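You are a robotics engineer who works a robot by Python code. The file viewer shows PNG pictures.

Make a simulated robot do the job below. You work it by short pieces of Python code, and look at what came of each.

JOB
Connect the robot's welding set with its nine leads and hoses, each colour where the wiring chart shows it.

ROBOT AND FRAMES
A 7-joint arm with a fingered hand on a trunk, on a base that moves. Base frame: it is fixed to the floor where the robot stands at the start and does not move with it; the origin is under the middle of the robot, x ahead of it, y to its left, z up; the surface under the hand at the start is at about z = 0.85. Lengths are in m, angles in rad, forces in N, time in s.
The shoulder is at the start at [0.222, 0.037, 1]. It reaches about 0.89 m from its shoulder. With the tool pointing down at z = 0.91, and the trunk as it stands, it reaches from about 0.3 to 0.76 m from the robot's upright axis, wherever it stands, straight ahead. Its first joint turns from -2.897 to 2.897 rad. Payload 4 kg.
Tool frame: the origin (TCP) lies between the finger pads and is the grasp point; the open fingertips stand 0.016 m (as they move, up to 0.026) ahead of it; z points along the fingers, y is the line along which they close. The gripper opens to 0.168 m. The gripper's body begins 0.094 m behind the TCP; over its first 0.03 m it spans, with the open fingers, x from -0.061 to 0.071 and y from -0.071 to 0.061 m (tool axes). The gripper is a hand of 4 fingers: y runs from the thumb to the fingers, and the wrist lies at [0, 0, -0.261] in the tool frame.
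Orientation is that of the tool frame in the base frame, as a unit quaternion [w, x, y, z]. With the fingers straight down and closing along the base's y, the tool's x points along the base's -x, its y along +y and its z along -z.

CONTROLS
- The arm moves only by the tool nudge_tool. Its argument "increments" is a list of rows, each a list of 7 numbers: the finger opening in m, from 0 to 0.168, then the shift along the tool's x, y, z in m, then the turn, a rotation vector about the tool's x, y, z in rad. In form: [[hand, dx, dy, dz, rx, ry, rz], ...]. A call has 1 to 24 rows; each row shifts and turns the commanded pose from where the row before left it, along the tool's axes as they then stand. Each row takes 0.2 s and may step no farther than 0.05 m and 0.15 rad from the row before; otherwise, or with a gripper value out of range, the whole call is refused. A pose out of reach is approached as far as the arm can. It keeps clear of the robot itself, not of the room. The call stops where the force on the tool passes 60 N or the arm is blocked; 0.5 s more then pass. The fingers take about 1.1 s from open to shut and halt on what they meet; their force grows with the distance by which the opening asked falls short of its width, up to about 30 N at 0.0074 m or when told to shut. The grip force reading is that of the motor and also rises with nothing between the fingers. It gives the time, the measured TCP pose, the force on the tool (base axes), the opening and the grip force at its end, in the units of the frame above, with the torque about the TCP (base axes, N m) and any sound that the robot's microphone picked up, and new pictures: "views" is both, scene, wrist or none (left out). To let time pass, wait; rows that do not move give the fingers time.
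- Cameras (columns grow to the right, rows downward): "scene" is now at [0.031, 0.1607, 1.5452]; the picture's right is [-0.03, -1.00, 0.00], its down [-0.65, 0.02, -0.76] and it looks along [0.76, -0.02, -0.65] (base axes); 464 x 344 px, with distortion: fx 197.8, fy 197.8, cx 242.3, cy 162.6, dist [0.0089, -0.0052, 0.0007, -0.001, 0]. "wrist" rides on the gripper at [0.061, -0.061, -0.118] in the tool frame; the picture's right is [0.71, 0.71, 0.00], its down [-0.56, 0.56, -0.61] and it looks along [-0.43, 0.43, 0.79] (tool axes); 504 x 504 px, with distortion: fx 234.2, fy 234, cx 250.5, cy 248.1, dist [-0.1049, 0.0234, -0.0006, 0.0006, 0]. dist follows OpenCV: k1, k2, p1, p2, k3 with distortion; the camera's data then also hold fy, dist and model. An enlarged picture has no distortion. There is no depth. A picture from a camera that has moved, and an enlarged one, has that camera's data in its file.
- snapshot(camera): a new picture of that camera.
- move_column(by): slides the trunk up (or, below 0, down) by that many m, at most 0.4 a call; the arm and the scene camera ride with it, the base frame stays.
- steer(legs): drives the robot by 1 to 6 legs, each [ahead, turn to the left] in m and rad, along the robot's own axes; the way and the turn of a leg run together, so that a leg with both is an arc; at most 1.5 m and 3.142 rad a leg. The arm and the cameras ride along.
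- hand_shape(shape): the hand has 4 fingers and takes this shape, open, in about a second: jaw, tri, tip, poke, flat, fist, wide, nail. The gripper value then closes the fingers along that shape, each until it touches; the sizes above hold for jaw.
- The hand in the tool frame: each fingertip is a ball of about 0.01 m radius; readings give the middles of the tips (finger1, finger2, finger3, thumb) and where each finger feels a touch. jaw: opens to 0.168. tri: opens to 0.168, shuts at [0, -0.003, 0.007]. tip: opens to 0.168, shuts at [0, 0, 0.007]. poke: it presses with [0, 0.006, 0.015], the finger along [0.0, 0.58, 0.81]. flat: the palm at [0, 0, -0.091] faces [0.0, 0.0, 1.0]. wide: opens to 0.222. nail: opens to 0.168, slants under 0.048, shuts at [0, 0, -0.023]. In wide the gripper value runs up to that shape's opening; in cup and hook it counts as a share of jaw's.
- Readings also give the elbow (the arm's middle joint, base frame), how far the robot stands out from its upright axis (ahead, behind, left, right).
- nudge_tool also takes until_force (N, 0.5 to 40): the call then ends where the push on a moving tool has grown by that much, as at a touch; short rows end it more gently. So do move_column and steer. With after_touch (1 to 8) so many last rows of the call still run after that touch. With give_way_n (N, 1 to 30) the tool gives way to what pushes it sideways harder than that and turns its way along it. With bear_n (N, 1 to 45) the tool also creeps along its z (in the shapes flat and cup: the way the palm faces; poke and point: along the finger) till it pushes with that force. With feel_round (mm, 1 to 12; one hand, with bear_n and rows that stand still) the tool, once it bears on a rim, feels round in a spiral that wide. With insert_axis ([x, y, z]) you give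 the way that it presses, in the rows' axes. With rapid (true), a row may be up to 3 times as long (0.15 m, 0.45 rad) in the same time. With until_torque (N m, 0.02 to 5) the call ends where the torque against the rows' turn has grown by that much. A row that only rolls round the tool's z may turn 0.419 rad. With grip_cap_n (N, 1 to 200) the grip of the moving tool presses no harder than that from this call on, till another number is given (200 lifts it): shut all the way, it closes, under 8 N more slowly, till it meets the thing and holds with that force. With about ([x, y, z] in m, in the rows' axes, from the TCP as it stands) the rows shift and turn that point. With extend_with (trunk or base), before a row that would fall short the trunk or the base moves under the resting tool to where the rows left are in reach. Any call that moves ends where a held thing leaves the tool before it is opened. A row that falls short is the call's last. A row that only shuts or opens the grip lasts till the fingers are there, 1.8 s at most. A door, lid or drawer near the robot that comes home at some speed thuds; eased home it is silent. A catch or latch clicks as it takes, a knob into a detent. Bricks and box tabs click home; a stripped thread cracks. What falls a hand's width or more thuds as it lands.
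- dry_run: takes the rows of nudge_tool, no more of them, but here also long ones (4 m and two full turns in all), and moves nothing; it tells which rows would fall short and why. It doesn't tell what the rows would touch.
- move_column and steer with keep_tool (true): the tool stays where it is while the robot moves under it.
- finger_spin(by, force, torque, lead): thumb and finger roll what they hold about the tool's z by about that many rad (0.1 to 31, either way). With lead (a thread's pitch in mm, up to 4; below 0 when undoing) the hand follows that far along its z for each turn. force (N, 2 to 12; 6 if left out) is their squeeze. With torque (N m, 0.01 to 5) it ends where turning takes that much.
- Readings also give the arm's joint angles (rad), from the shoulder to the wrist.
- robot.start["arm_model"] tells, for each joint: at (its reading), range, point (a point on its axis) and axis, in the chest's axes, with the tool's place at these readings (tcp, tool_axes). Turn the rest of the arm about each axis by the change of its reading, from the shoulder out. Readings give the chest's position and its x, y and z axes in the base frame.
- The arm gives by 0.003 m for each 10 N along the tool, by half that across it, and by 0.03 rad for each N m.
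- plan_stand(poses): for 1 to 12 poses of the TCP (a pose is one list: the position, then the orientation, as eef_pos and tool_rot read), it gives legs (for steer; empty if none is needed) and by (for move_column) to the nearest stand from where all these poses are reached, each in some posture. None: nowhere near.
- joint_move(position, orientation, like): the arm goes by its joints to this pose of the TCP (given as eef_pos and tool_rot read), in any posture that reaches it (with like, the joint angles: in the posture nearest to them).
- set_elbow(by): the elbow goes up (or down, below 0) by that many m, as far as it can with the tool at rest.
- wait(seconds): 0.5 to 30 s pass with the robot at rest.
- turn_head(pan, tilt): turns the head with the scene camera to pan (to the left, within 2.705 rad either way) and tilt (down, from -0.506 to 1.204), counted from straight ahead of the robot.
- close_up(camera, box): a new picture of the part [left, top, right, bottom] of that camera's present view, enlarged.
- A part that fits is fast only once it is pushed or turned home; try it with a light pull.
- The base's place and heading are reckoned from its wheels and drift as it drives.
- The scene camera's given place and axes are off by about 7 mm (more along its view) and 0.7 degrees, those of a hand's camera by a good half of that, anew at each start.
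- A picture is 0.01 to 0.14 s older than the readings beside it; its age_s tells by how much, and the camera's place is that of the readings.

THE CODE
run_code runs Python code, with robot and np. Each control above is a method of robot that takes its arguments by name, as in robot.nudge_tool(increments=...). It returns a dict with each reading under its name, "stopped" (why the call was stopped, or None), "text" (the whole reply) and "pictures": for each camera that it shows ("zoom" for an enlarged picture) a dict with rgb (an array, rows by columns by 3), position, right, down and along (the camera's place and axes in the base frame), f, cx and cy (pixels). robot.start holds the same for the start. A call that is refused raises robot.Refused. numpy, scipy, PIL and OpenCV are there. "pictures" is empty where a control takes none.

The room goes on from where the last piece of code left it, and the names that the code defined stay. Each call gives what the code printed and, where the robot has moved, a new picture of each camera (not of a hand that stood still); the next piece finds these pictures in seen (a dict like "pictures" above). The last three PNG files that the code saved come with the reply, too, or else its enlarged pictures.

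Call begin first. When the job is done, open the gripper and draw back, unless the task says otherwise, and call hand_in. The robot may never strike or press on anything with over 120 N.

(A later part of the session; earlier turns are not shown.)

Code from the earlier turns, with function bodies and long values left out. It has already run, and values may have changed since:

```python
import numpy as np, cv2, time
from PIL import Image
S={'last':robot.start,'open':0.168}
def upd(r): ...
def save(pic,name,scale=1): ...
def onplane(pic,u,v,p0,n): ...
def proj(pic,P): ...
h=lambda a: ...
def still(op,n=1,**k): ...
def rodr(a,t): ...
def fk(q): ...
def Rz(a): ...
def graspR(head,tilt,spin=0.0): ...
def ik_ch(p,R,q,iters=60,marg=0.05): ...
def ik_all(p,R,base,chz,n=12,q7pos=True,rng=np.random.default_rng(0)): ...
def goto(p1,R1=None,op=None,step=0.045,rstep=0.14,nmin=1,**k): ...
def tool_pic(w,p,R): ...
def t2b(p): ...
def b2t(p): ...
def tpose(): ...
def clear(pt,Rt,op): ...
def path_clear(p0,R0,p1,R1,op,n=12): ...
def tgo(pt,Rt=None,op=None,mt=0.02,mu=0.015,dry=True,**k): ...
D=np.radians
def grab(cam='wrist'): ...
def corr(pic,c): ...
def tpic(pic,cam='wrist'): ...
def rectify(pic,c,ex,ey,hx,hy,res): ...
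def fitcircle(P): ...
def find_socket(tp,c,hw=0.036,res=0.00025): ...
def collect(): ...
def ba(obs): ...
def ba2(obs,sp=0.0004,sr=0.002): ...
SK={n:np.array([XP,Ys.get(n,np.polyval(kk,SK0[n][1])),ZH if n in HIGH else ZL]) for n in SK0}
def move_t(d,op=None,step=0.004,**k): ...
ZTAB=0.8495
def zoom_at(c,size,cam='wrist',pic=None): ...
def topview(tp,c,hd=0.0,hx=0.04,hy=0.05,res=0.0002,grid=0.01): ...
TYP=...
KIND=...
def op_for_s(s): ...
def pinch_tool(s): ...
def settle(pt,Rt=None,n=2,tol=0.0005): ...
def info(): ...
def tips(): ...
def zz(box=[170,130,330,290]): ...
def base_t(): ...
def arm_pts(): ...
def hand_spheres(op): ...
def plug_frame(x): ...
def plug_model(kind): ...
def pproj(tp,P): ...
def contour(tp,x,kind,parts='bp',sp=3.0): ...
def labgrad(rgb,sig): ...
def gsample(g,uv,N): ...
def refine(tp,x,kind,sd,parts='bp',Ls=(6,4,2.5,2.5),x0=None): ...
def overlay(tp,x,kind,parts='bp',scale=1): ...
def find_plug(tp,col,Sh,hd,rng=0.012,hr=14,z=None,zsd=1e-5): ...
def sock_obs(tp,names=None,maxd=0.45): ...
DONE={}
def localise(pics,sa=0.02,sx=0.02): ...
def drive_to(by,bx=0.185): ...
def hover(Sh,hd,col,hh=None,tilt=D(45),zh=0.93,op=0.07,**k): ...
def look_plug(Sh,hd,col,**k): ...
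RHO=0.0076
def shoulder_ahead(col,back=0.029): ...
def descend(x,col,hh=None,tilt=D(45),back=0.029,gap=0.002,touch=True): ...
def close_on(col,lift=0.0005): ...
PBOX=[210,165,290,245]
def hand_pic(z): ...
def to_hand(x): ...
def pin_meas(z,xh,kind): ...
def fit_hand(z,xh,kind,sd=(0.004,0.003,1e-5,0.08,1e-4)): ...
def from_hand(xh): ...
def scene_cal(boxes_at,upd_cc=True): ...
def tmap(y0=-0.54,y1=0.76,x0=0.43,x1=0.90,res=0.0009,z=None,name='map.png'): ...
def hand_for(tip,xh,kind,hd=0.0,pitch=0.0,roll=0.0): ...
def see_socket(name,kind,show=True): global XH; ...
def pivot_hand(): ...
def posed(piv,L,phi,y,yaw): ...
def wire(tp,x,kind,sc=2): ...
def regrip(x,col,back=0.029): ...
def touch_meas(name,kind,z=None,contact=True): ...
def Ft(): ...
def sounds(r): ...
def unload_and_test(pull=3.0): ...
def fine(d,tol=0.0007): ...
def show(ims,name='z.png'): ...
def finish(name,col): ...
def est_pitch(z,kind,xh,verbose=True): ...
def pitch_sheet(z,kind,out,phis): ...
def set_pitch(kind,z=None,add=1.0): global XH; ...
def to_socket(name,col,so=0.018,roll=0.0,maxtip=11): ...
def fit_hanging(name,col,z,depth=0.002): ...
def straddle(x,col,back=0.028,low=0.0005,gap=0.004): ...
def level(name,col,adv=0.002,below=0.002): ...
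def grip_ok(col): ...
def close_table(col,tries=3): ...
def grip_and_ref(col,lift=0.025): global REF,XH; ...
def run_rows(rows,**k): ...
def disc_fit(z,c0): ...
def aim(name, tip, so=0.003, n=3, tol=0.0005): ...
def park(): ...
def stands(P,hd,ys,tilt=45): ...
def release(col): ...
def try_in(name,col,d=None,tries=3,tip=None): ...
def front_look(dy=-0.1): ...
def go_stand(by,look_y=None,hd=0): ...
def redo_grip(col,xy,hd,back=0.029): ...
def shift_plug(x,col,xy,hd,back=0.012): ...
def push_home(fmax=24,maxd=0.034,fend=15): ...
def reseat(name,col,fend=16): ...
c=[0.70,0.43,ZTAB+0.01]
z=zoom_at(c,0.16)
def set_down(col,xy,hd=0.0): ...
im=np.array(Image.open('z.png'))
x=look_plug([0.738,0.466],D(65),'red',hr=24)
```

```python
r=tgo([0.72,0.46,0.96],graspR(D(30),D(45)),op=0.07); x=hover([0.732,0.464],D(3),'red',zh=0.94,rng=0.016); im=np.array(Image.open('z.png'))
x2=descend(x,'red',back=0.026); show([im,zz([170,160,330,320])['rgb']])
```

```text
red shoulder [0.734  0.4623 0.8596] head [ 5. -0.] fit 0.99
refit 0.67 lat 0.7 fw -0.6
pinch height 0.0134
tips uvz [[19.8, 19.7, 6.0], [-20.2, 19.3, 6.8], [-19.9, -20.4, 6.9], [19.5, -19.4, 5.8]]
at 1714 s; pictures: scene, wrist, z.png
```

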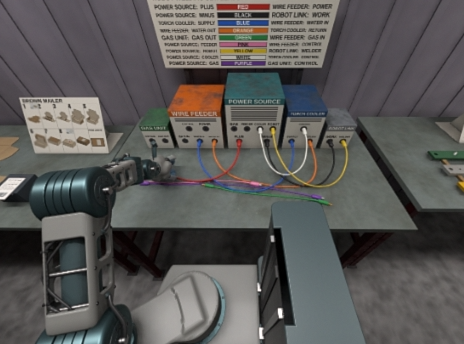

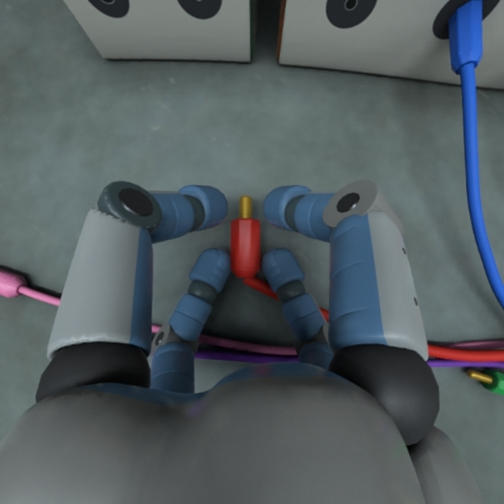

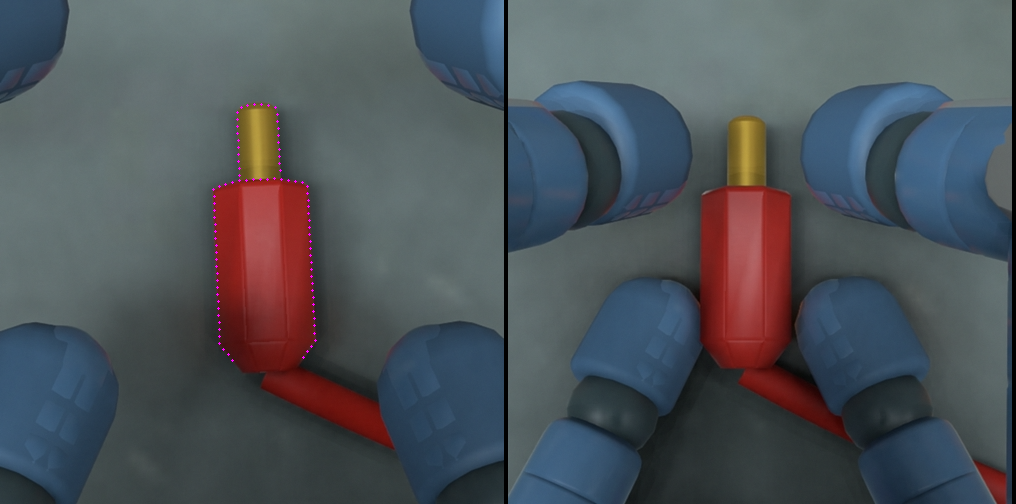

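```python
im0=grip_and_ref('red')
r=tgo([0.73,0.43,0.975],graspR(D(8),D(45)),step=0.015); r=tgo([0.76,0.30,1.005],graspR(D(0),D(45)),step=0.015); tips(); info()
d,im1=to_socket('W_POWER','red'); show([im0,im1])
```

```text
grip try 0 g1 0.0 dz -1.5 op 0.0229 gf 23.8 F [-0.4 -0.2  1.2] ok True
tips uvz [[4.0, 4.9, -0.3], [-16.0, 15.1, 7.3], [-16.5, -16.4, 6.9], [8.1, -7.9, 1.7]]
touch uvz [None, [-15.3, 10.2, 7.5], [-16.7, -11.0, 6.9], None]
in hand [ 0.0216 -0.0017 -0.0185 -0.0454 -0.    ] 0.89 pivot [-0.0065  0.0006 -0.0163]
tips uvz [[4.0, 4.9, -0.3], [-16.0, 15.1, 7.3], [-16.5, -16.4, 6.9], [8.1, -7.9, 1.7]]
touch uvz [None, [-15.1, 9.8, 7.2], [-15.7, -10.9, 7.3], None]
tcp [0.7604 0.2984 1.0057] F [ 0.6983  0.3499 -0.4   ] op 0.0229 gf 23.9 q [-0.251, 2.065, 0.567, 1.47, -0.173, 0.332, 2.25]
pitch 2.0 score 2.9 XH [ 0.0214 -0.0015 -0.0181 -0.046   0.0349]
fit 0.6 XH [ 0.0214 -0.0016 -0.0181 -0.0393  0.0349] | ring r 0.01612 sock-map [1.1134 1.5408 0.    ] sock-tip mm [19.8028  1.5376 -0.7814] yaw,pitch [ 0.2 -0.1]
at 1735 s; pictures: scene, wrist, z.png
```

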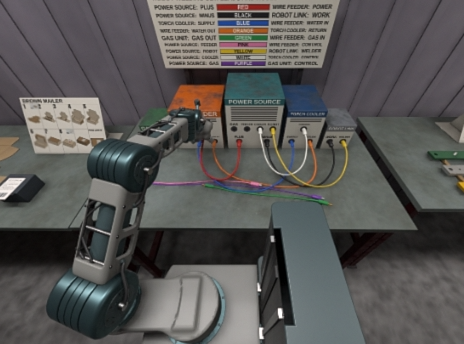

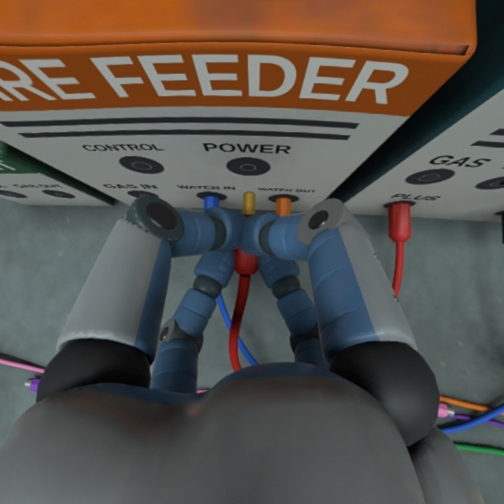

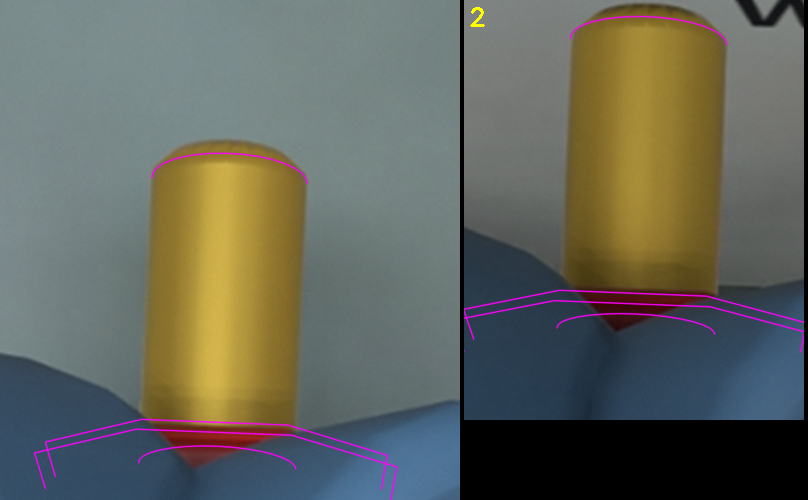

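```python
r=still(0.008,2); S['open']=0.008; print(r['gripper_force']); tips()
d,a=see_socket('W_POWER','power',show=False); ims=try_in('W_POWER','red',d); show(ims); tips()
```

```text
29.6
tips uvz [[3.3, 3.9, -1.4], [-16.0, 15.1, 7.3], [-16.5, -16.4, 6.9], [7.3, -8.0, 1.1]]
touch uvz [None, [-15.5, 10.8, 7.1], [-16.2, -10.5, 6.9], None]
fit 0.66 XH [ 0.0212 -0.0015 -0.0181 -0.0387  0.0349] | ring r 0.01608 sock-map [1.0179 0.9727 0.    ] sock-tip mm [19.7535  1.1268 -0.7869] yaw,pitch [ 0.2 -0.1]
   aim 1.0 [ 5.6 -0.6 -3.1]
   aim 1.0 [ 3.1  0.2 -0.5]
disc 1.0 sock-map [0.2 2.  0.6] pinfit 0.75 | hole-tip (model) [-0.4  0.1  4. ] (if touching) [0.  0.1 2.7] tip z in hand if touching -16.2 model -17.4
  try 0 stopped True pin shortened 0.2 F [-1.2 -0.6 -0.8]
   aim 1.0 [ 2.4 -0.   2.6]
   aim 1.0 [ 3.4 -0.1 -0.3]
disc 0.99 sock-map [0.1 1.5 0.4] pinfit 0.66 | hole-tip (model) [-1.3 -0.1  1. ] (if touching) [-0.  -0.  -3.2] tip z in hand if touching -13.2 model -17.4
  try 1 stopped True pin shortened 4.3 F [ 0.2  0.6 -0.5]
ENTERED?
tips uvz [[3.3, 3.9, -1.4], [-16.0, 15.1, 7.3], [-16.5, -16.4, 6.9], [7.3, -8.0, 1.1]]
touch uvz [None, [-16.2, 10.3, 7.0], [-16.3, -10.9, 6.4], None]
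at 1759 s; pictures: scene, wrist, z.png
```

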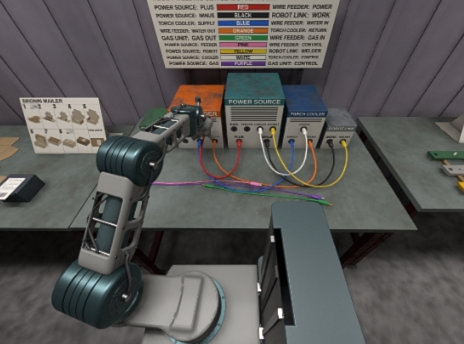

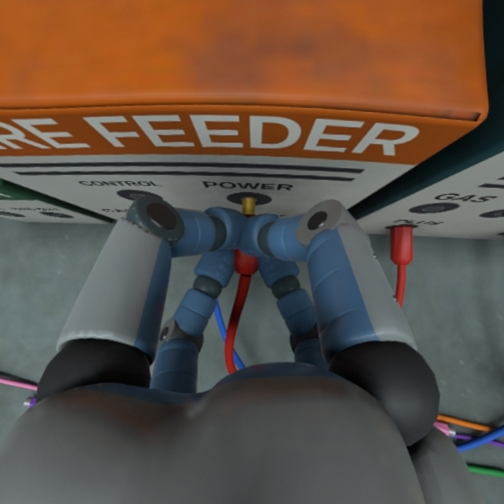

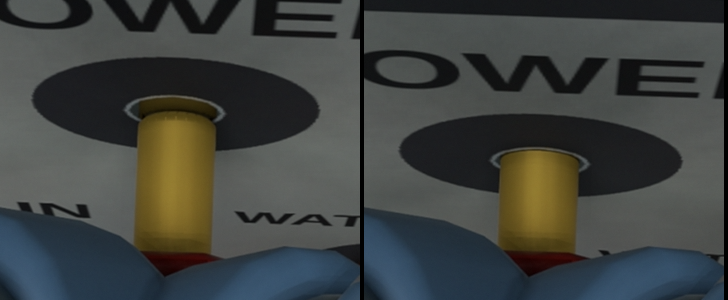

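```python
def release(col,back=0.002):
    Rp=TYP[KIND[col]]['R']; op=op_for_s(Rp+RHO+0.0012)
    r=move_t([-back,0,0],op=op,step=0.01); f=Ft(); r=move_t([-0.003,0,0.001]); 
    r=move_t([-0.012,0,0.012],step=0.004); r=move_t([-0.03,0,0.04],step=0.015,op=0.06); print('released',f,Ft(),sounds(r))
def finish(name,col,back=0.002):
    z=unload_and_test(); release(col,back); DONE[name]=col
    return [z['rgb'][100:400,60:440],cv2.resize(zoom_at(SK[name]-[0.02,0,0],0.09)['rgb'],(300,300))]
ok=push_home(maxd=0.042,fmax=26); tips()
if ok: show(finish('W_POWER','red',0.004),'h.png'); park(); tmap(y0=-0.3,y1=0.75,res=0.0008)
else: save(zz(PBOX),'z.png')
```

```text
push 1.8:2 1.6:5 5.1:4 5.7:4 7.3:7 8.5:8 9.3:11 9.6:16 9.7:19 13.8:15*SNAP 14.0:17 F [-16.6  -0.7   0. ] snap True
tips uvz [[3.3, 3.9, -1.4], [-16.0, 15.1, 7.3], [-16.5, -16.4, 6.9], [7.3, -8.0, 1.1]]
touch uvz [None, [-15.8, 9.3, 6.8], [-16.1, -10.7, 6.1], None]
unloaded [-1.2  0.5  0.2] pull [0.1 0.1 0.2] moved [-0.1  0.1 -0.2] []
released [3.7 0.6 0.5] [-0.2  0.7 -0.6] []
at 1787 s; pictures: scene, wrist, h.png, map.png
```

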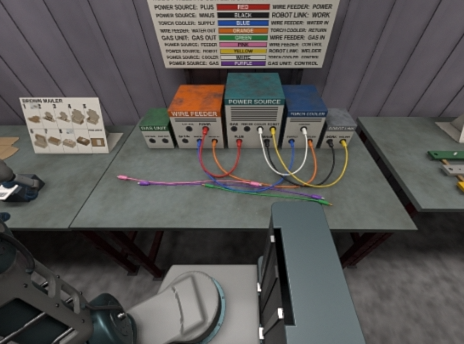

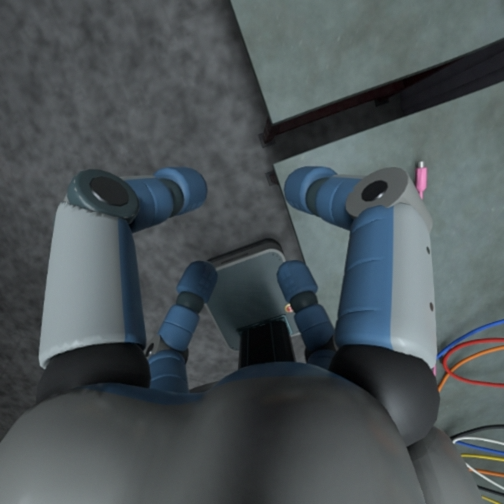

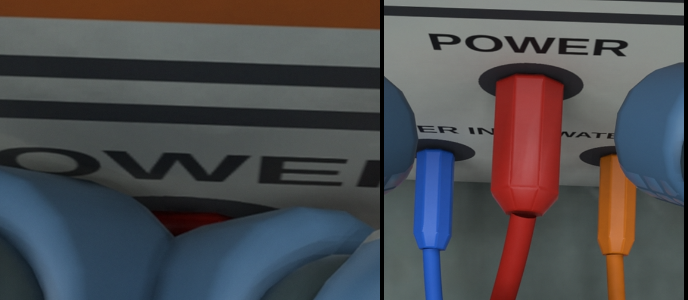

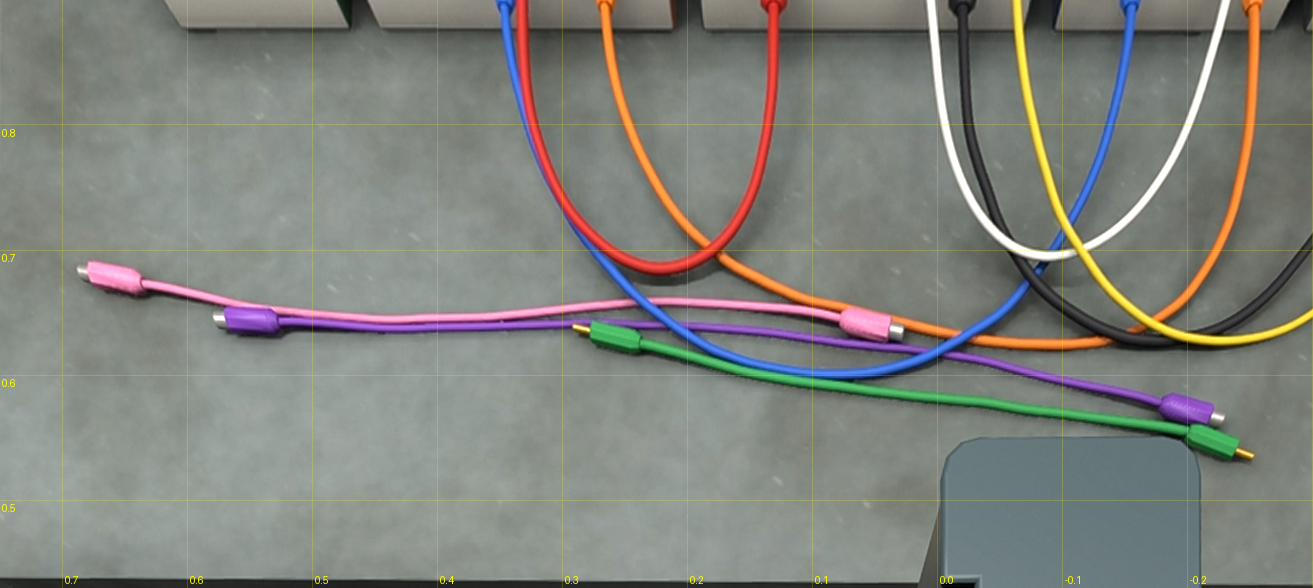

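```python
go_stand(0.0,0.25,hd=15)
r=tgo([0.63,0.24,1.02],graspR(D(65),D(45))); x=hover([0.636,0.277],D(77),'green',zh=0.95,rng=0.016); im=np.array(Image.open('z.png'))
a=np.array([np.cos(x[3]),np.sin(x[3]),0]); c=x[:3]-0.017*a
r=still(0.015,2); S['open']=0.015
r=tgo([c[0],c[1],0.93],graspR(x[3],0.0)); settle(np.array([c[0],c[1],0.90]),graspR(x[3],0.0))
r=move_t([0,0,-0.028],step=0.002,until_force=3.0); info(); tips()
r=move_t([-0.075,0.015,0],step=0.005); info()
r=move_t([0,0,0.06],step=0.015); xg=c+[-0.075,0.015,0]+0.017*a
r=tgo([xg[0],xg[1]-0.02,0.96],graspR(x[3],D(45)),op=0.07); r=upd(robot.wait(seconds=0.5)); save(dict(rgb=im),'z.png')
```

```text
base [0.1816 0.0025 1.5458] None
localise [['W_CTRL', 'W_GAS', 'P_GAS', 'P_FEEDER']] dA deg 0.02 dxy [0.0018 0.0048] cost 0.2 base [ 0.1798 -0.0018  1.5475]
green shoulder [0.631  0.2709 0.8567] head [76.2 -0. ] fit 0.62
tcp [0.6276 0.2547 0.8751] F [-0.5613  0.2345  1.8   ] op 0.0145 gf 0.0 q [-0.148, 1.618, 0.735, 1.37, 0.0, 1.042, 1.094]
tips uvz [[12.2, 11.7, 7.4], [-12.0, 11.6, 6.7], [-12.2, -12.4, 7.0], [12.4, -11.8, 6.6]]
touch uvz [[12.4, 6.0, 12.4], [-12.4, 6.4, 13.9], [-12.0, -6.5, 12.3], [10.4, -5.7, 12.6]]
tcp [0.553  0.2695 0.8741] F [ 0.8136 -0.91    2.4   ] op 0.0176 gf 10.1 q [-0.349, 1.761, 0.592, 1.62, 0.0, 0.934, 1.152]
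at 1811 s; pictures: scene, wrist, z.png
```

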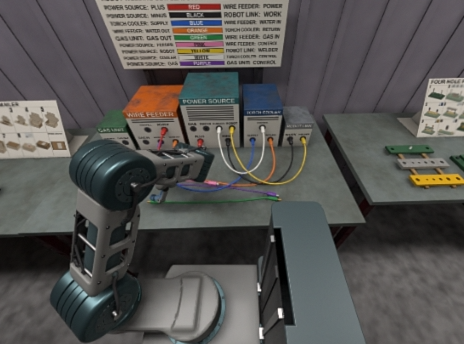

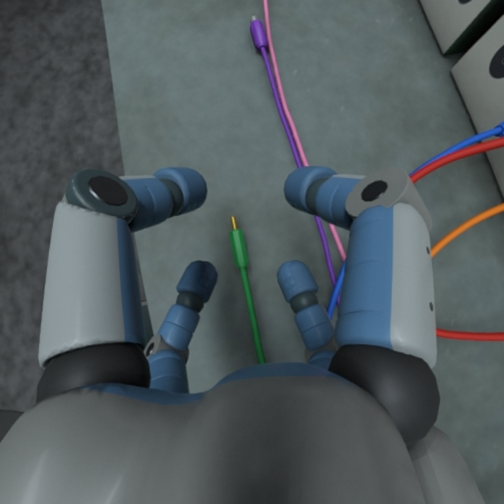

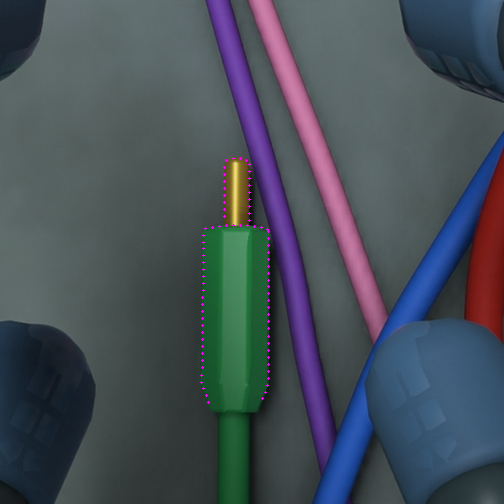

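```python
x=hover([0.548,0.29],D(86),'green',rng=0.016); x2=descend(x,'green'); im0=grip_and_ref('green'); info()
r=tgo([0.535,0.32,0.915],graspR(D(88),D(45)),step=0.015)
drive_to(0.41); info()
r=tgo([0.62,0.66,0.93],graspR(D(45),D(45)),step=0.015,rstep=0.08); r=tgo([0.70,0.57,0.93],graspR(D(10),D(45)),step=0.015,rstep=0.08); r=tgo([0.76,0.51,0.935],graspR(D(0),D(45)),step=0.015,rstep=0.08)
r=upd(robot.wait(seconds=0.5)); localise([grab()],sa=0.006); tips()
d,im1=to_socket('G_OUT','green'); show([im0,im1])
```

```text
green shoulder [0.5512 0.2984 0.8567] head [87.3 -0. ] fit 0.67
refit 0.71 lat -1.1 fw -2.4
pinch height 0.0119
tips uvz [[17.5, 18.1, 7.1], [-17.0, 16.6, 6.8], [-16.0, -16.7, 5.3], [17.3, -17.2, 6.6]]
touch uvz [None, None, [-21.4, -11.4, 15.2], None]
grip try 0 g1 0.0 dz -1.7 op 0.0205 gf 30.3 F [-0.1 -0.3 -0.4] ok True
tips uvz [[3.2, 2.8, 0.2], [-12.4, 13.3, 5.4], [-10.7, -11.3, 5.0], [7.6, -7.8, 2.2]]
touch uvz [None, [-14.1, 7.2, 8.2], [-13.2, -6.3, 7.3], None]
in hand [ 0.0265 -0.0026 -0.0165 -0.0577 -0.    ] 0.74 pivot [-0.0044 -0.0004 -0.0149]
tcp [0.5498 0.2733 0.9013] F [ 0.5325  0.0805 -0.7   ] op 0.0205 gf 30.1 q [0.028, 2.053, 0.667, 1.847, -1.028, 0.749, 0.984]
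base [0.1849 0.4021 1.5515] None
tcp [0.5372 0.7278 0.9149] F [-0.2861 -0.3437  0.2   ] op 0.0205 gf 30.2 q [-0.049, 2.007, 0.588, 1.916, -1.004, 0.684, 1.061]
localise [['G_CTRL', 'G_OUT', 'W_GAS']] dA deg -0.06 dxy [-0.001  -0.0074] cost 4.5 base [0.186  0.4084 1.5526]
tips uvz [[3.2, 2.8, 0.2], [-12.4, 13.3, 5.4], [-11.0, -10.7, 5.0], [7.6, -7.8, 2.2]]
touch uvz [None, [-14.2, 6.9, 6.6], [-12.5, -5.7, 6.8], None]
pitch 2.0 score 5.1 XH [ 0.0268 -0.0029 -0.0165 -0.0489  0.0349]
fit 0.92 XH [ 0.0268 -0.0028 -0.0165 -0.0565  0.0349] | ring r 0.0162 sock-map [-1.2965  0.0729  0.    ] sock-tip mm [16.5367 -0.1836 -0.8849] yaw,pitch [-0.6 -0.2]
at 1858 s; pictures: scene, wrist, z.png
```

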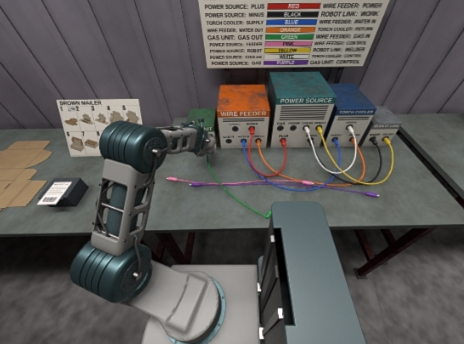

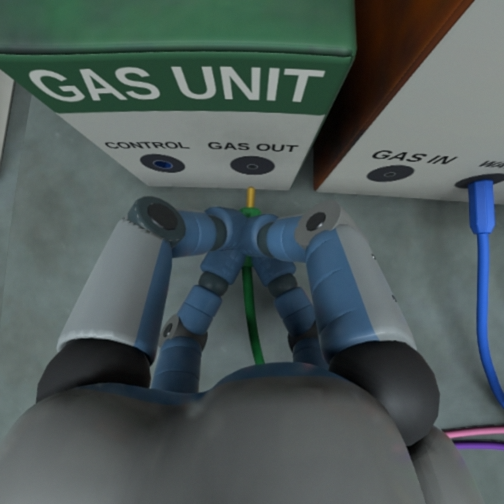

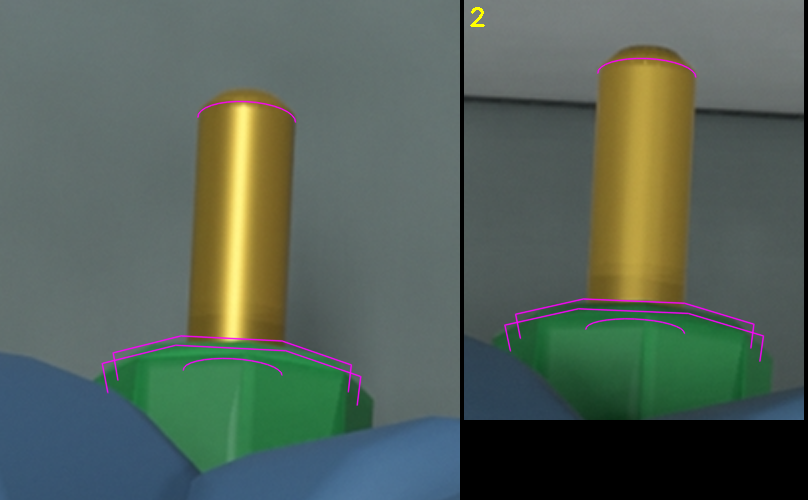

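```python
ims=try_in('G_OUT','green',d); show(ims); tips()
if S['in']:
    ok=push_home(maxd=0.036); tips()
    if ok: show(ims+finish('G_OUT','green')); park(); drive_to(0.3); tmap(y0=-0.3,y1=0.75,res=0.0008)
    else: show(ims+[zz(PBOX)['rgb']])
```

```text
aim 1.0 [ 4.3  0.3 -0.6]
disc 0.99 sock-map [-1.5 -0.1  0.4] pinfit 0.76 | hole-tip (model) [-1.5 -0.1  1.5] (if touching) [ 0.   0.1 -3.2] tip z in hand if touching -11.4 model -15.9
  try 0 stopped False pin shortened 3.7 F [-1.7  1.1  0. ]
ENTERED?
tips uvz [[3.2, 2.8, 0.2], [-12.4, 13.3, 5.4], [-11.0, -10.7, 5.0], [7.6, -7.8, 2.2]]
touch uvz [None, [-14.5, 7.4, 6.9], [-13.0, -5.7, 7.0], None]
push 1.8:5 3.4:3 6.7:5 5.7:8 6.0:9 7.9:13 11.8:10*SNAP 11.7:12 11.9:16 F [-15.5   1.6   2.4] snap True
tips uvz [[3.2, 2.8, 0.2], [-12.4, 13.3, 5.4], [-11.0, -10.7, 5.0], [7.6, -7.8, 2.2]]
touch uvz [None, [-14.6, 7.0, 6.0], [-12.2, -5.9, 6.6], None]
unloaded [-1.1  1.8 -0.9] pull [-0.4  1.6 -0.1] moved [-0.1 -0.2 -0.2] []
released [1.4 0.4 1.6] [ 0.4 -0.1 -0.2] []
base [0.1879 0.294  1.5616] None
at 1892 s; pictures: scene, wrist, z.png, map.png
```

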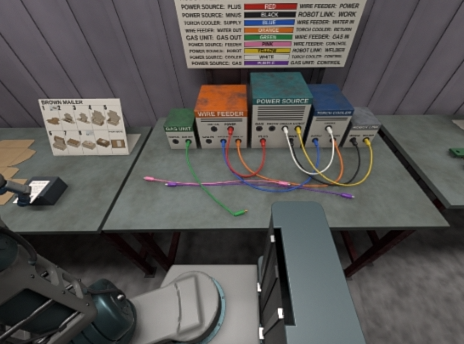

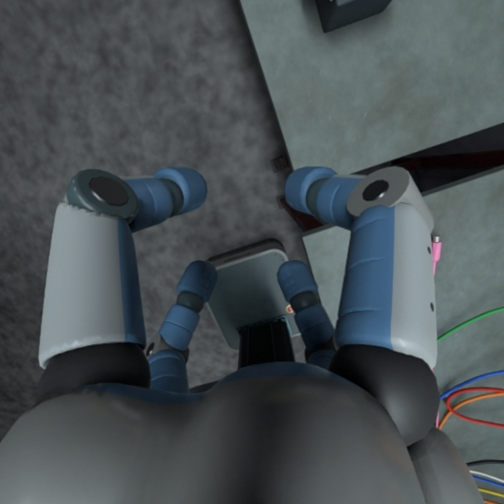

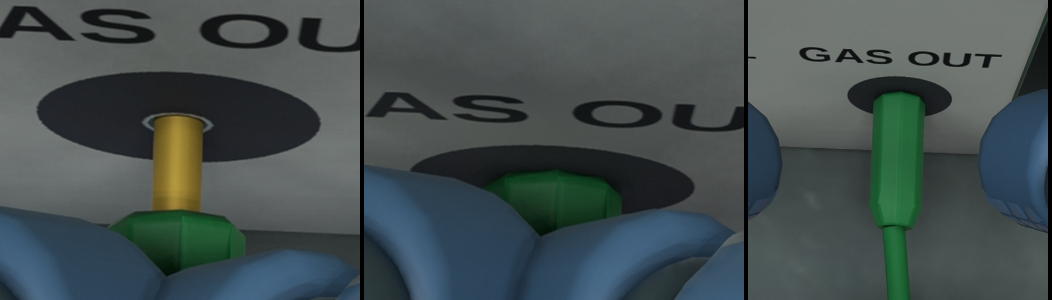

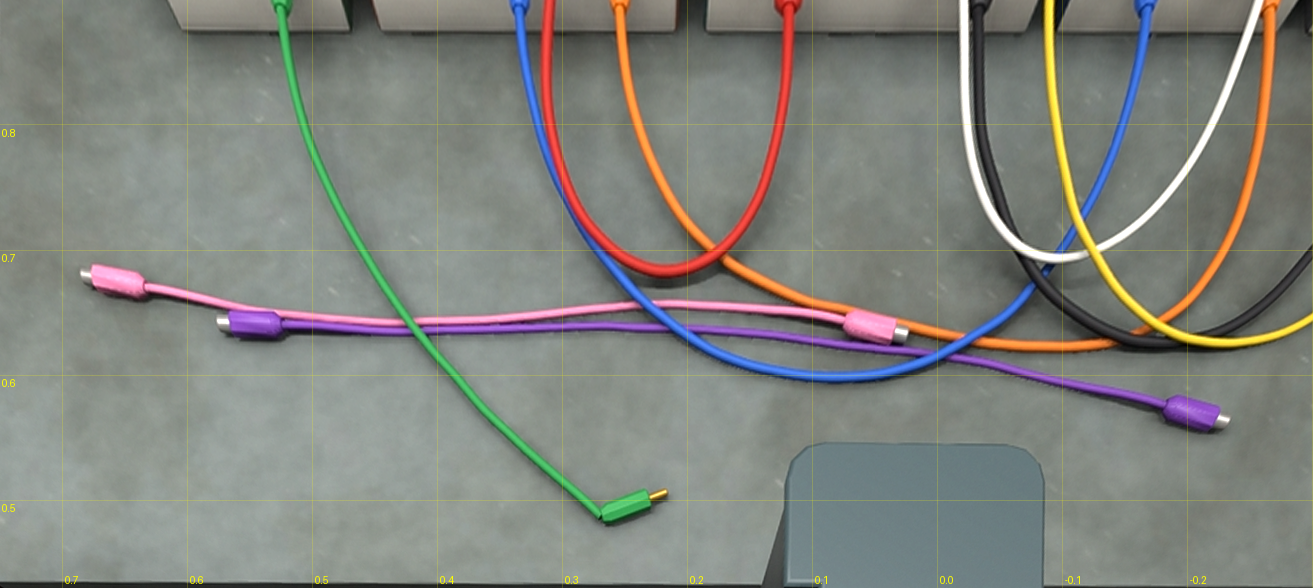

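```python
go_stand(0.66,0.5,hd=-5)
r=tgo([0.55,0.30,1.03],graspR(D(-55),D(45))); x=hover([0.502,0.232],D(-72),'green',rng=0.016); im=np.array(Image.open('z.png')); info()
x2=descend(x,'green',back=0.028); im2=zz([170,160,330,320])['rgb']; im0=grip_and_ref('green'); show([im,im2,im0])
```

```text
base [0.1859 0.6612 1.5696] None
localise [['G_CTRL', 'W_CTRL', 'W_GAS']] dA deg -0.14 dxy [-0.0039 -0.005 ] cost 3.4 base [0.1895 0.6643 1.572 ]
green shoulder [0.5024 0.2289 0.8567] head [-69.3  -0. ] fit 0.68
tcp [0.4936 0.2546 0.9314] F [-0.2322  0.7721  0.2   ] op 0.0696 gf 0.1 q [0.942, 1.927, 0.592, 1.716, -0.03, 0.045, 2.334]
refit 0.69 lat -0.1 fw 1.7
pinch height 0.0114
tips uvz [[18.2, 17.9, 7.3], [-17.0, 17.3, 7.1], [-16.9, -16.9, 6.3], [17.6, -17.7, 7.6]]
touch uvz [None, [-21.6, 13.2, 18.2], None, None]
grip try 0 g1 0.0 dz 0.2 op 0.0172 gf 29.7 F [0.1 0.1 0.3] ok True
tips uvz [[4.7, 5.3, 1.5], [-11.0, 11.4, 6.0], [-10.5, -10.2, 5.9], [6.8, -6.9, 2.2]]
touch uvz [None, [-12.9, 6.7, 8.3], [-12.5, -5.4, 7.4], None]
in hand [ 0.0238 -0.0007 -0.0165 -0.0029 -0.    ] 0.53 pivot [-0.0033  0.     -0.0144]
at 1922 s; pictures: scene, wrist, z.png
```

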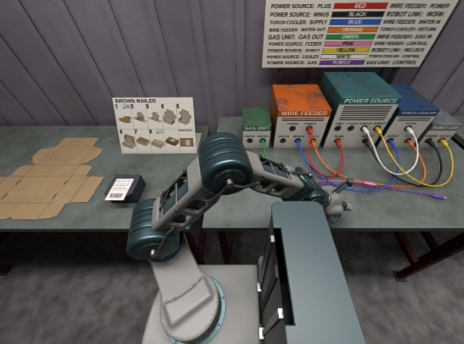

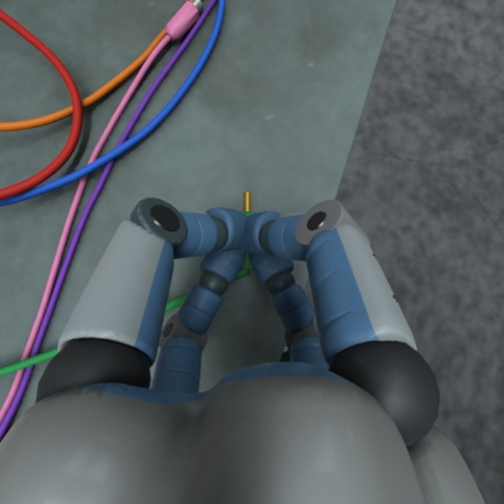

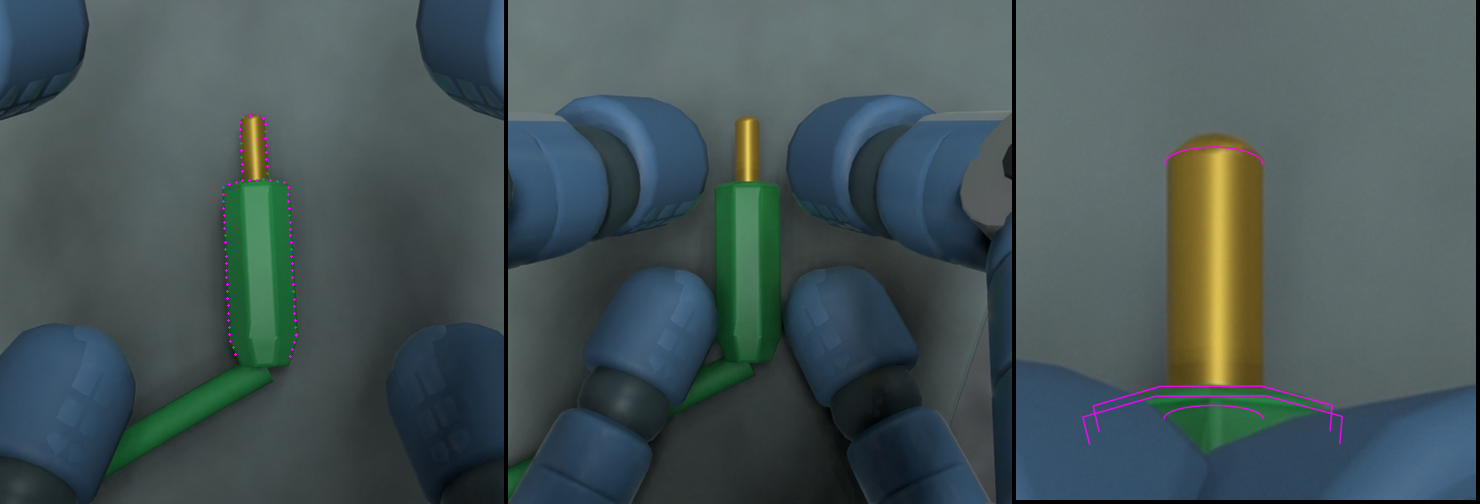

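```python
for P,hd in [([0.55,0.24,0.98],-70),([0.66,0.26,1.05],-55),([0.76,0.34,1.06],-25),([0.79,0.40,1.01],-5),([0.79,0.405,0.94],0)]:
    r=tgo(P,graspR(D(hd),D(45)),step=0.015,rstep=0.08)
tips(); info(); r=upd(robot.wait(seconds=0.5)); localise([grab()],sa=0.003,sx=0.004)
d,im1=to_socket('W_GAS','green'); show([im1])
```

```text
tips uvz [[4.7, 5.3, 1.5], [-11.0, 11.4, 6.0], [-10.5, -10.2, 5.9], [6.8, -6.9, 2.2]]
touch uvz [None, [-12.5, 5.3, 11.0], [-12.7, -5.9, 9.6], None]
tcp [0.7902 0.4051 0.9396] F [-0.4347 -0.1048 -0.4   ] op 0.0171 gf 30.1 q [1.185, 1.471, 0.845, 1.285, -0.763, 0.438, 1.815]
localise [['G_CTRL', 'W_CTRL', 'W_GAS']] dA deg 0.08 dxy [ 0.0023 -0.0008] cost 6.0 base [0.1875 0.6659 1.5706]
pitch 2.0 score 4.2 XH [ 0.0245 -0.0008 -0.0165 -0.0012  0.0349]
fit 0.59 XH [ 0.0244 -0.0008 -0.0165 -0.0009  0.0349] | ring r 0.01609 sock-map [-0.5656  1.9329  0.    ] sock-tip mm [17.9287  0.398   0.5409] yaw,pitch [ 0.3 -0.5]
at 1949 s; pictures: scene, wrist, z.png
```

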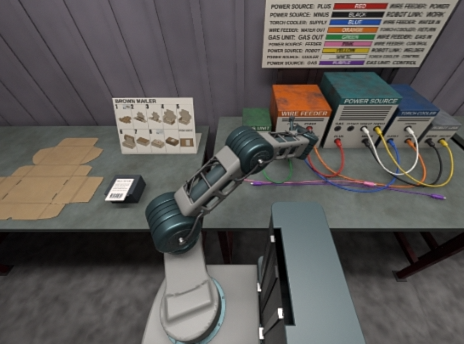

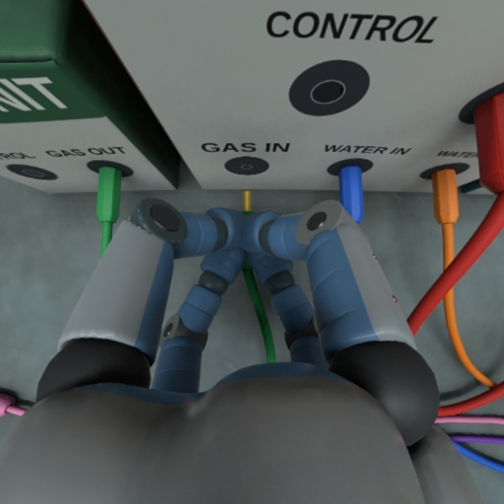

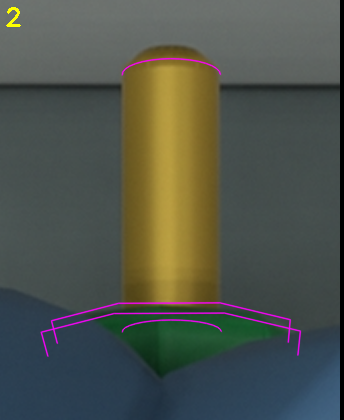

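```python
ims=try_in('W_GAS','green',d); show(ims); tips()
if S['in']:
    ok=push_home(maxd=0.036); tips()
    if ok: show(ims+finish('W_GAS','green',0.003)); park(); drive_to(0.38); tmap(y0=-0.3,y1=0.75,res=0.0008)
    else: show(ims+[zz(PBOX)['rgb']])
```

```text
aim 1.0 [ 4.9 -0.3 -1.5]
   aim 1.0 [ 2.8 -0.2  0.6]
disc 1.0 sock-map [-0.8  1.4  0.8] pinfit 0.97 | hole-tip (model) [-0.3 -0.1  2.8] (if touching) [ 0.  -0.1  1.9] tip z in hand if touching -15.1 model -16.0
  try 0 stopped True pin shortened 0.1 F [-1.8 -0.2 -0.7]
   aim 1.0 [ 2.7 -0.1  2.1]
   aim 1.0 [ 2.4 -0.   0.5]
disc 1.0 sock-map [-0.8  2.4  0.5] pinfit 0.58 | hole-tip (model) [-1.  -0.1  0.1] (if touching) [-0.   0.  -3.2] tip z in hand if touching -12.7 model -16.0
  try 1 stopped True pin shortened 4.0 F [0.4 0.2 0.2]
ENTERED?
tips uvz [[4.7, 5.3, 1.5], [-11.0, 10.4, 5.9], [-10.5, -10.2, 5.9], [6.8, -6.9, 2.2]]
touch uvz [None, [-14.1, 6.4, 9.3], [-13.7, -6.9, 11.3], None]
push 0.1:3 2.2:2 4.3:3 4.4:6 3.5:8 6.7:11 6.9:12 8.4:15 9.2:19 12.4:14 12.6:19 12.8:22 12.5:23 12.9:30 F [-29.1   3.1   1.6] snap False
tips uvz [[4.7, 5.3, 1.5], [-11.0, 10.4, 5.9], [-11.1, -11.2, 5.6], [6.8, -6.9, 2.2]]
touch uvz [None, [-12.8, 6.3, 10.2], [-14.0, -6.4, 11.5], None]
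at 1984 s; pictures: scene, wrist, z.png
```

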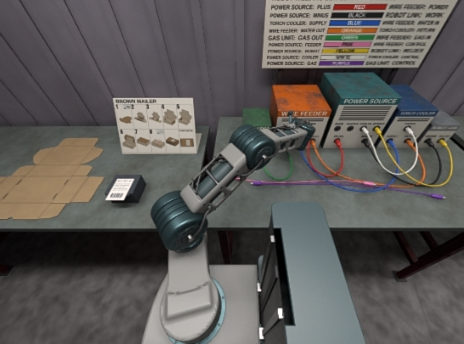

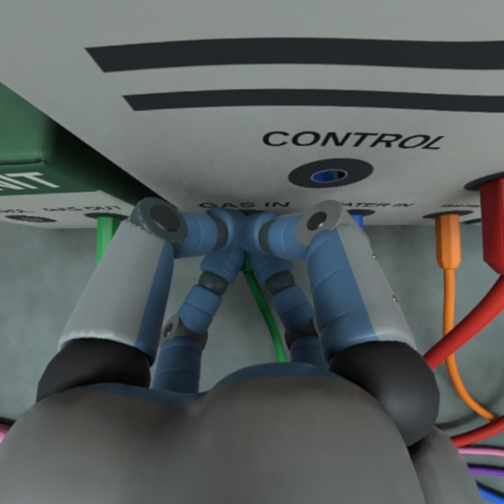

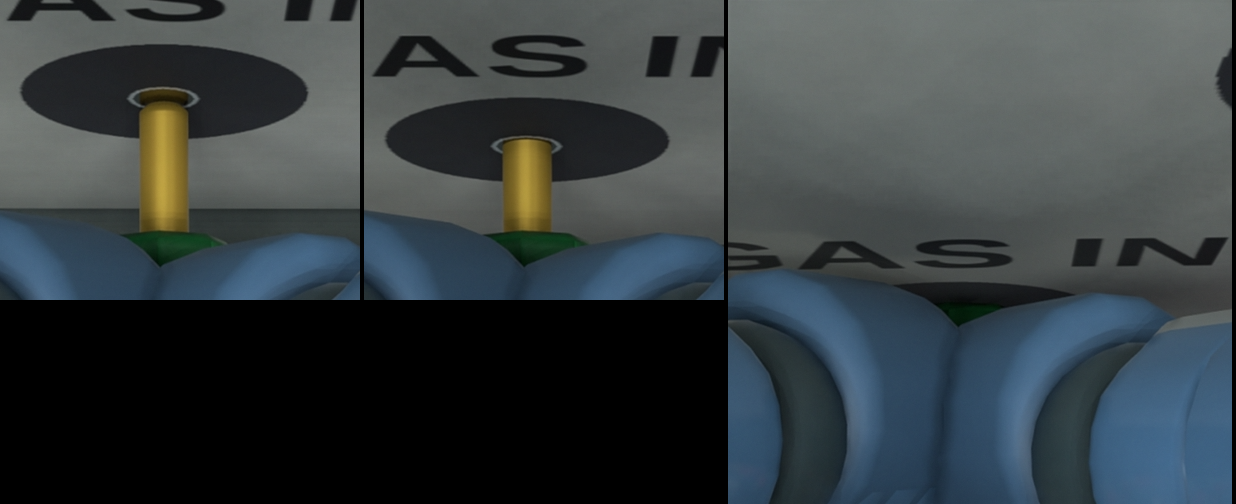

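```python
z0=zz(PBOX); z=unload_and_test(pull=4.5); print('after',Ft()); release('green',0.003); DONE['W_GAS']='green'
show([z0['rgb'][150:400,60:440],z['rgb'][150:400,60:440],cv2.resize(zoom_at(SK['W_GAS']-[0.02,0,0],0.09)['rgb'],(300,300))]); park(); drive_to(0.38); tmap(y0=-0.3,y1=0.75,res=0.0008)
```

```text
unloaded [-0.9 -2.4  0.5] pull [ 4.3 -4.2  1.1] moved [-1.7 -0.5  0.1] []
after [ 1.3 -3.3  1.7]
released [ 1.5 -1.1  1.9] [-0.  -0.1  0.2] []
base [0.1825 0.3971 1.5596] None
at 2008 s; pictures: scene, wrist, z.png, map.png
```

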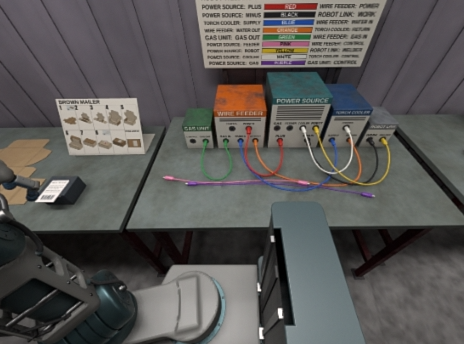

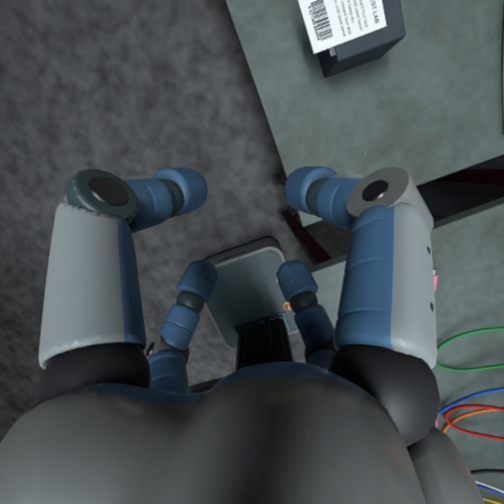

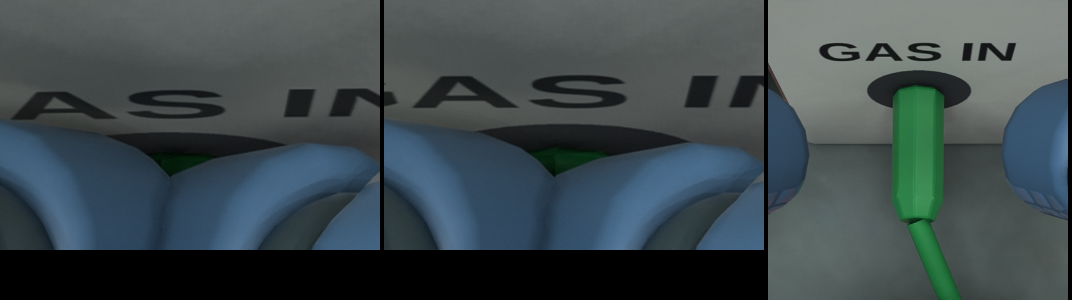

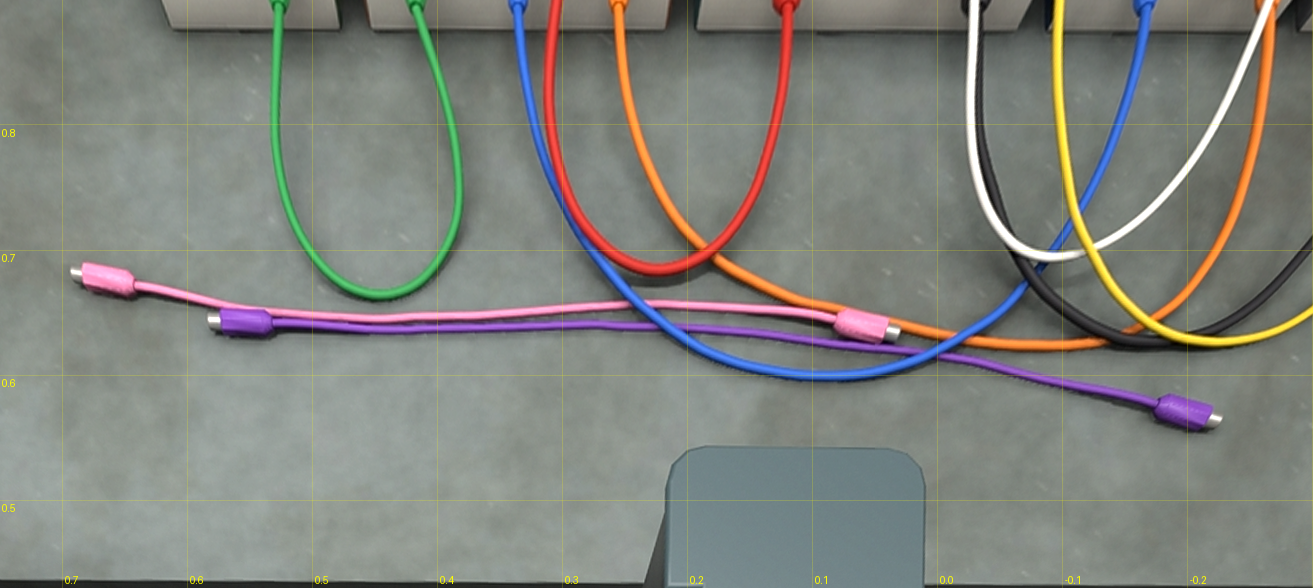

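```python
def push_home(fmax=24,maxd=0.034,fend=15):
    p0=tpose()[0]; snap=False; log=[]; n=0
    while n*0.002<maxd:
        r=move_t([0.002,0,0],step=0.001); n+=1; f=Ft(); s=sounds(r)
        if np.abs(f[1:]).max()>3.0: s=s+sounds(move_t([0,np.clip(f[1]/6000,-.001,.001),np.clip(f[2]/6000,-.001,.001)])); f=Ft()
        log.append(f"{(tpose()[0]-p0)[0]*1000:.1f}:{-f[0]:.0f}"+('*SNAP' if s else ''))
        if s and any(k in s[0] for k in ('snap','click')): snap=True; maxd=n*0.002+0.0081; ns=n
        if snap and f[0]<-fend and n>ns: break
        if f[0]<-fmax or r['stopped']: break
    print('push',' '.join(log),'F',Ft(),'snap',snap); return snap
front_look(); r=tgo([0.70,0.46,1.10],graspR(0,D(52))); r=upd(robot.wait(seconds=0.5)); localise([grab()],sa=0.005)
r=tgo([0.67,0.62,1.04],graspR(D(60),D(45))); x=hover([0.68,0.68],D(77),'pink',rng=0.016); im=np.array(Image.open('z.png'))
x2=descend(x,'pink'); im0=grip_and_ref('pink'); show([im,im0])
r=tgo([0.68,0.76,0.93],graspR(D(82),D(45)),step=0.015); r=tgo([0.67,0.85,1.03],graspR(D(85),D(52)),step=0.015,rstep=0.05); r=tgo([0.66,0.82,1.2],graspR(D(80),D(65)),step=0.015,rstep=0.05); info(); tips()
```

```text
localise [['W_CTRL', 'P_GAS']] dA deg -0.11 dxy [0.0017 0.0086] cost 0.2 base [0.1809 0.3874 1.5636]
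pink shoulder [0.6741 0.6685 0.8578] head [79.3 -0. ] fit 0.9
refit 0.85 lat 0.3 fw 4.0
pinch height 0.0109
tips uvz [[18.7, 18.2, 7.1], [-18.2, 19.0, 7.1], [-17.8, -18.7, 6.0], [18.5, -18.7, 5.9]]
touch uvz [None, [-22.8, 13.8, 18.1], [-22.9, -13.9, 16.7], None]
grip try 0 g1 16.1 dz -3.2 op 0.0301 gf 29.5 F [-0.1 -0.2 -0.2] ok True
tips uvz [[0.2, 1.3, -5.3], [-14.1, 15.3, 4.5], [-13.8, -13.9, 3.8], [9.1, -8.4, 0.1]]
touch uvz [None, [-13.7, 8.5, 4.8], [-13.8, -8.3, 4.9], None]
in hand [ 0.0236  0.0001 -0.0172  0.01   -0.    ] 0.49 pivot [-0.0064  0.0003 -0.014 ]
tcp [0.6617 0.8177 1.1995] F [-0.3597 -0.225  -0.8   ] op 0.0301 gf 30.0 q [0.817, 0.902, 0.18, 1.658, -1.424, 0.41, 2.059]
tips uvz [[0.2, 1.3, -5.3], [-14.1, 15.3, 4.5], [-13.8, -13.9, 3.8], [9.1, -8.4, 0.1]]
touch uvz [None, [-14.1, 8.3, 4.6], [-14.6, -8.2, 5.2], None]
at 2052 s; pictures: scene, wrist, z.png
```

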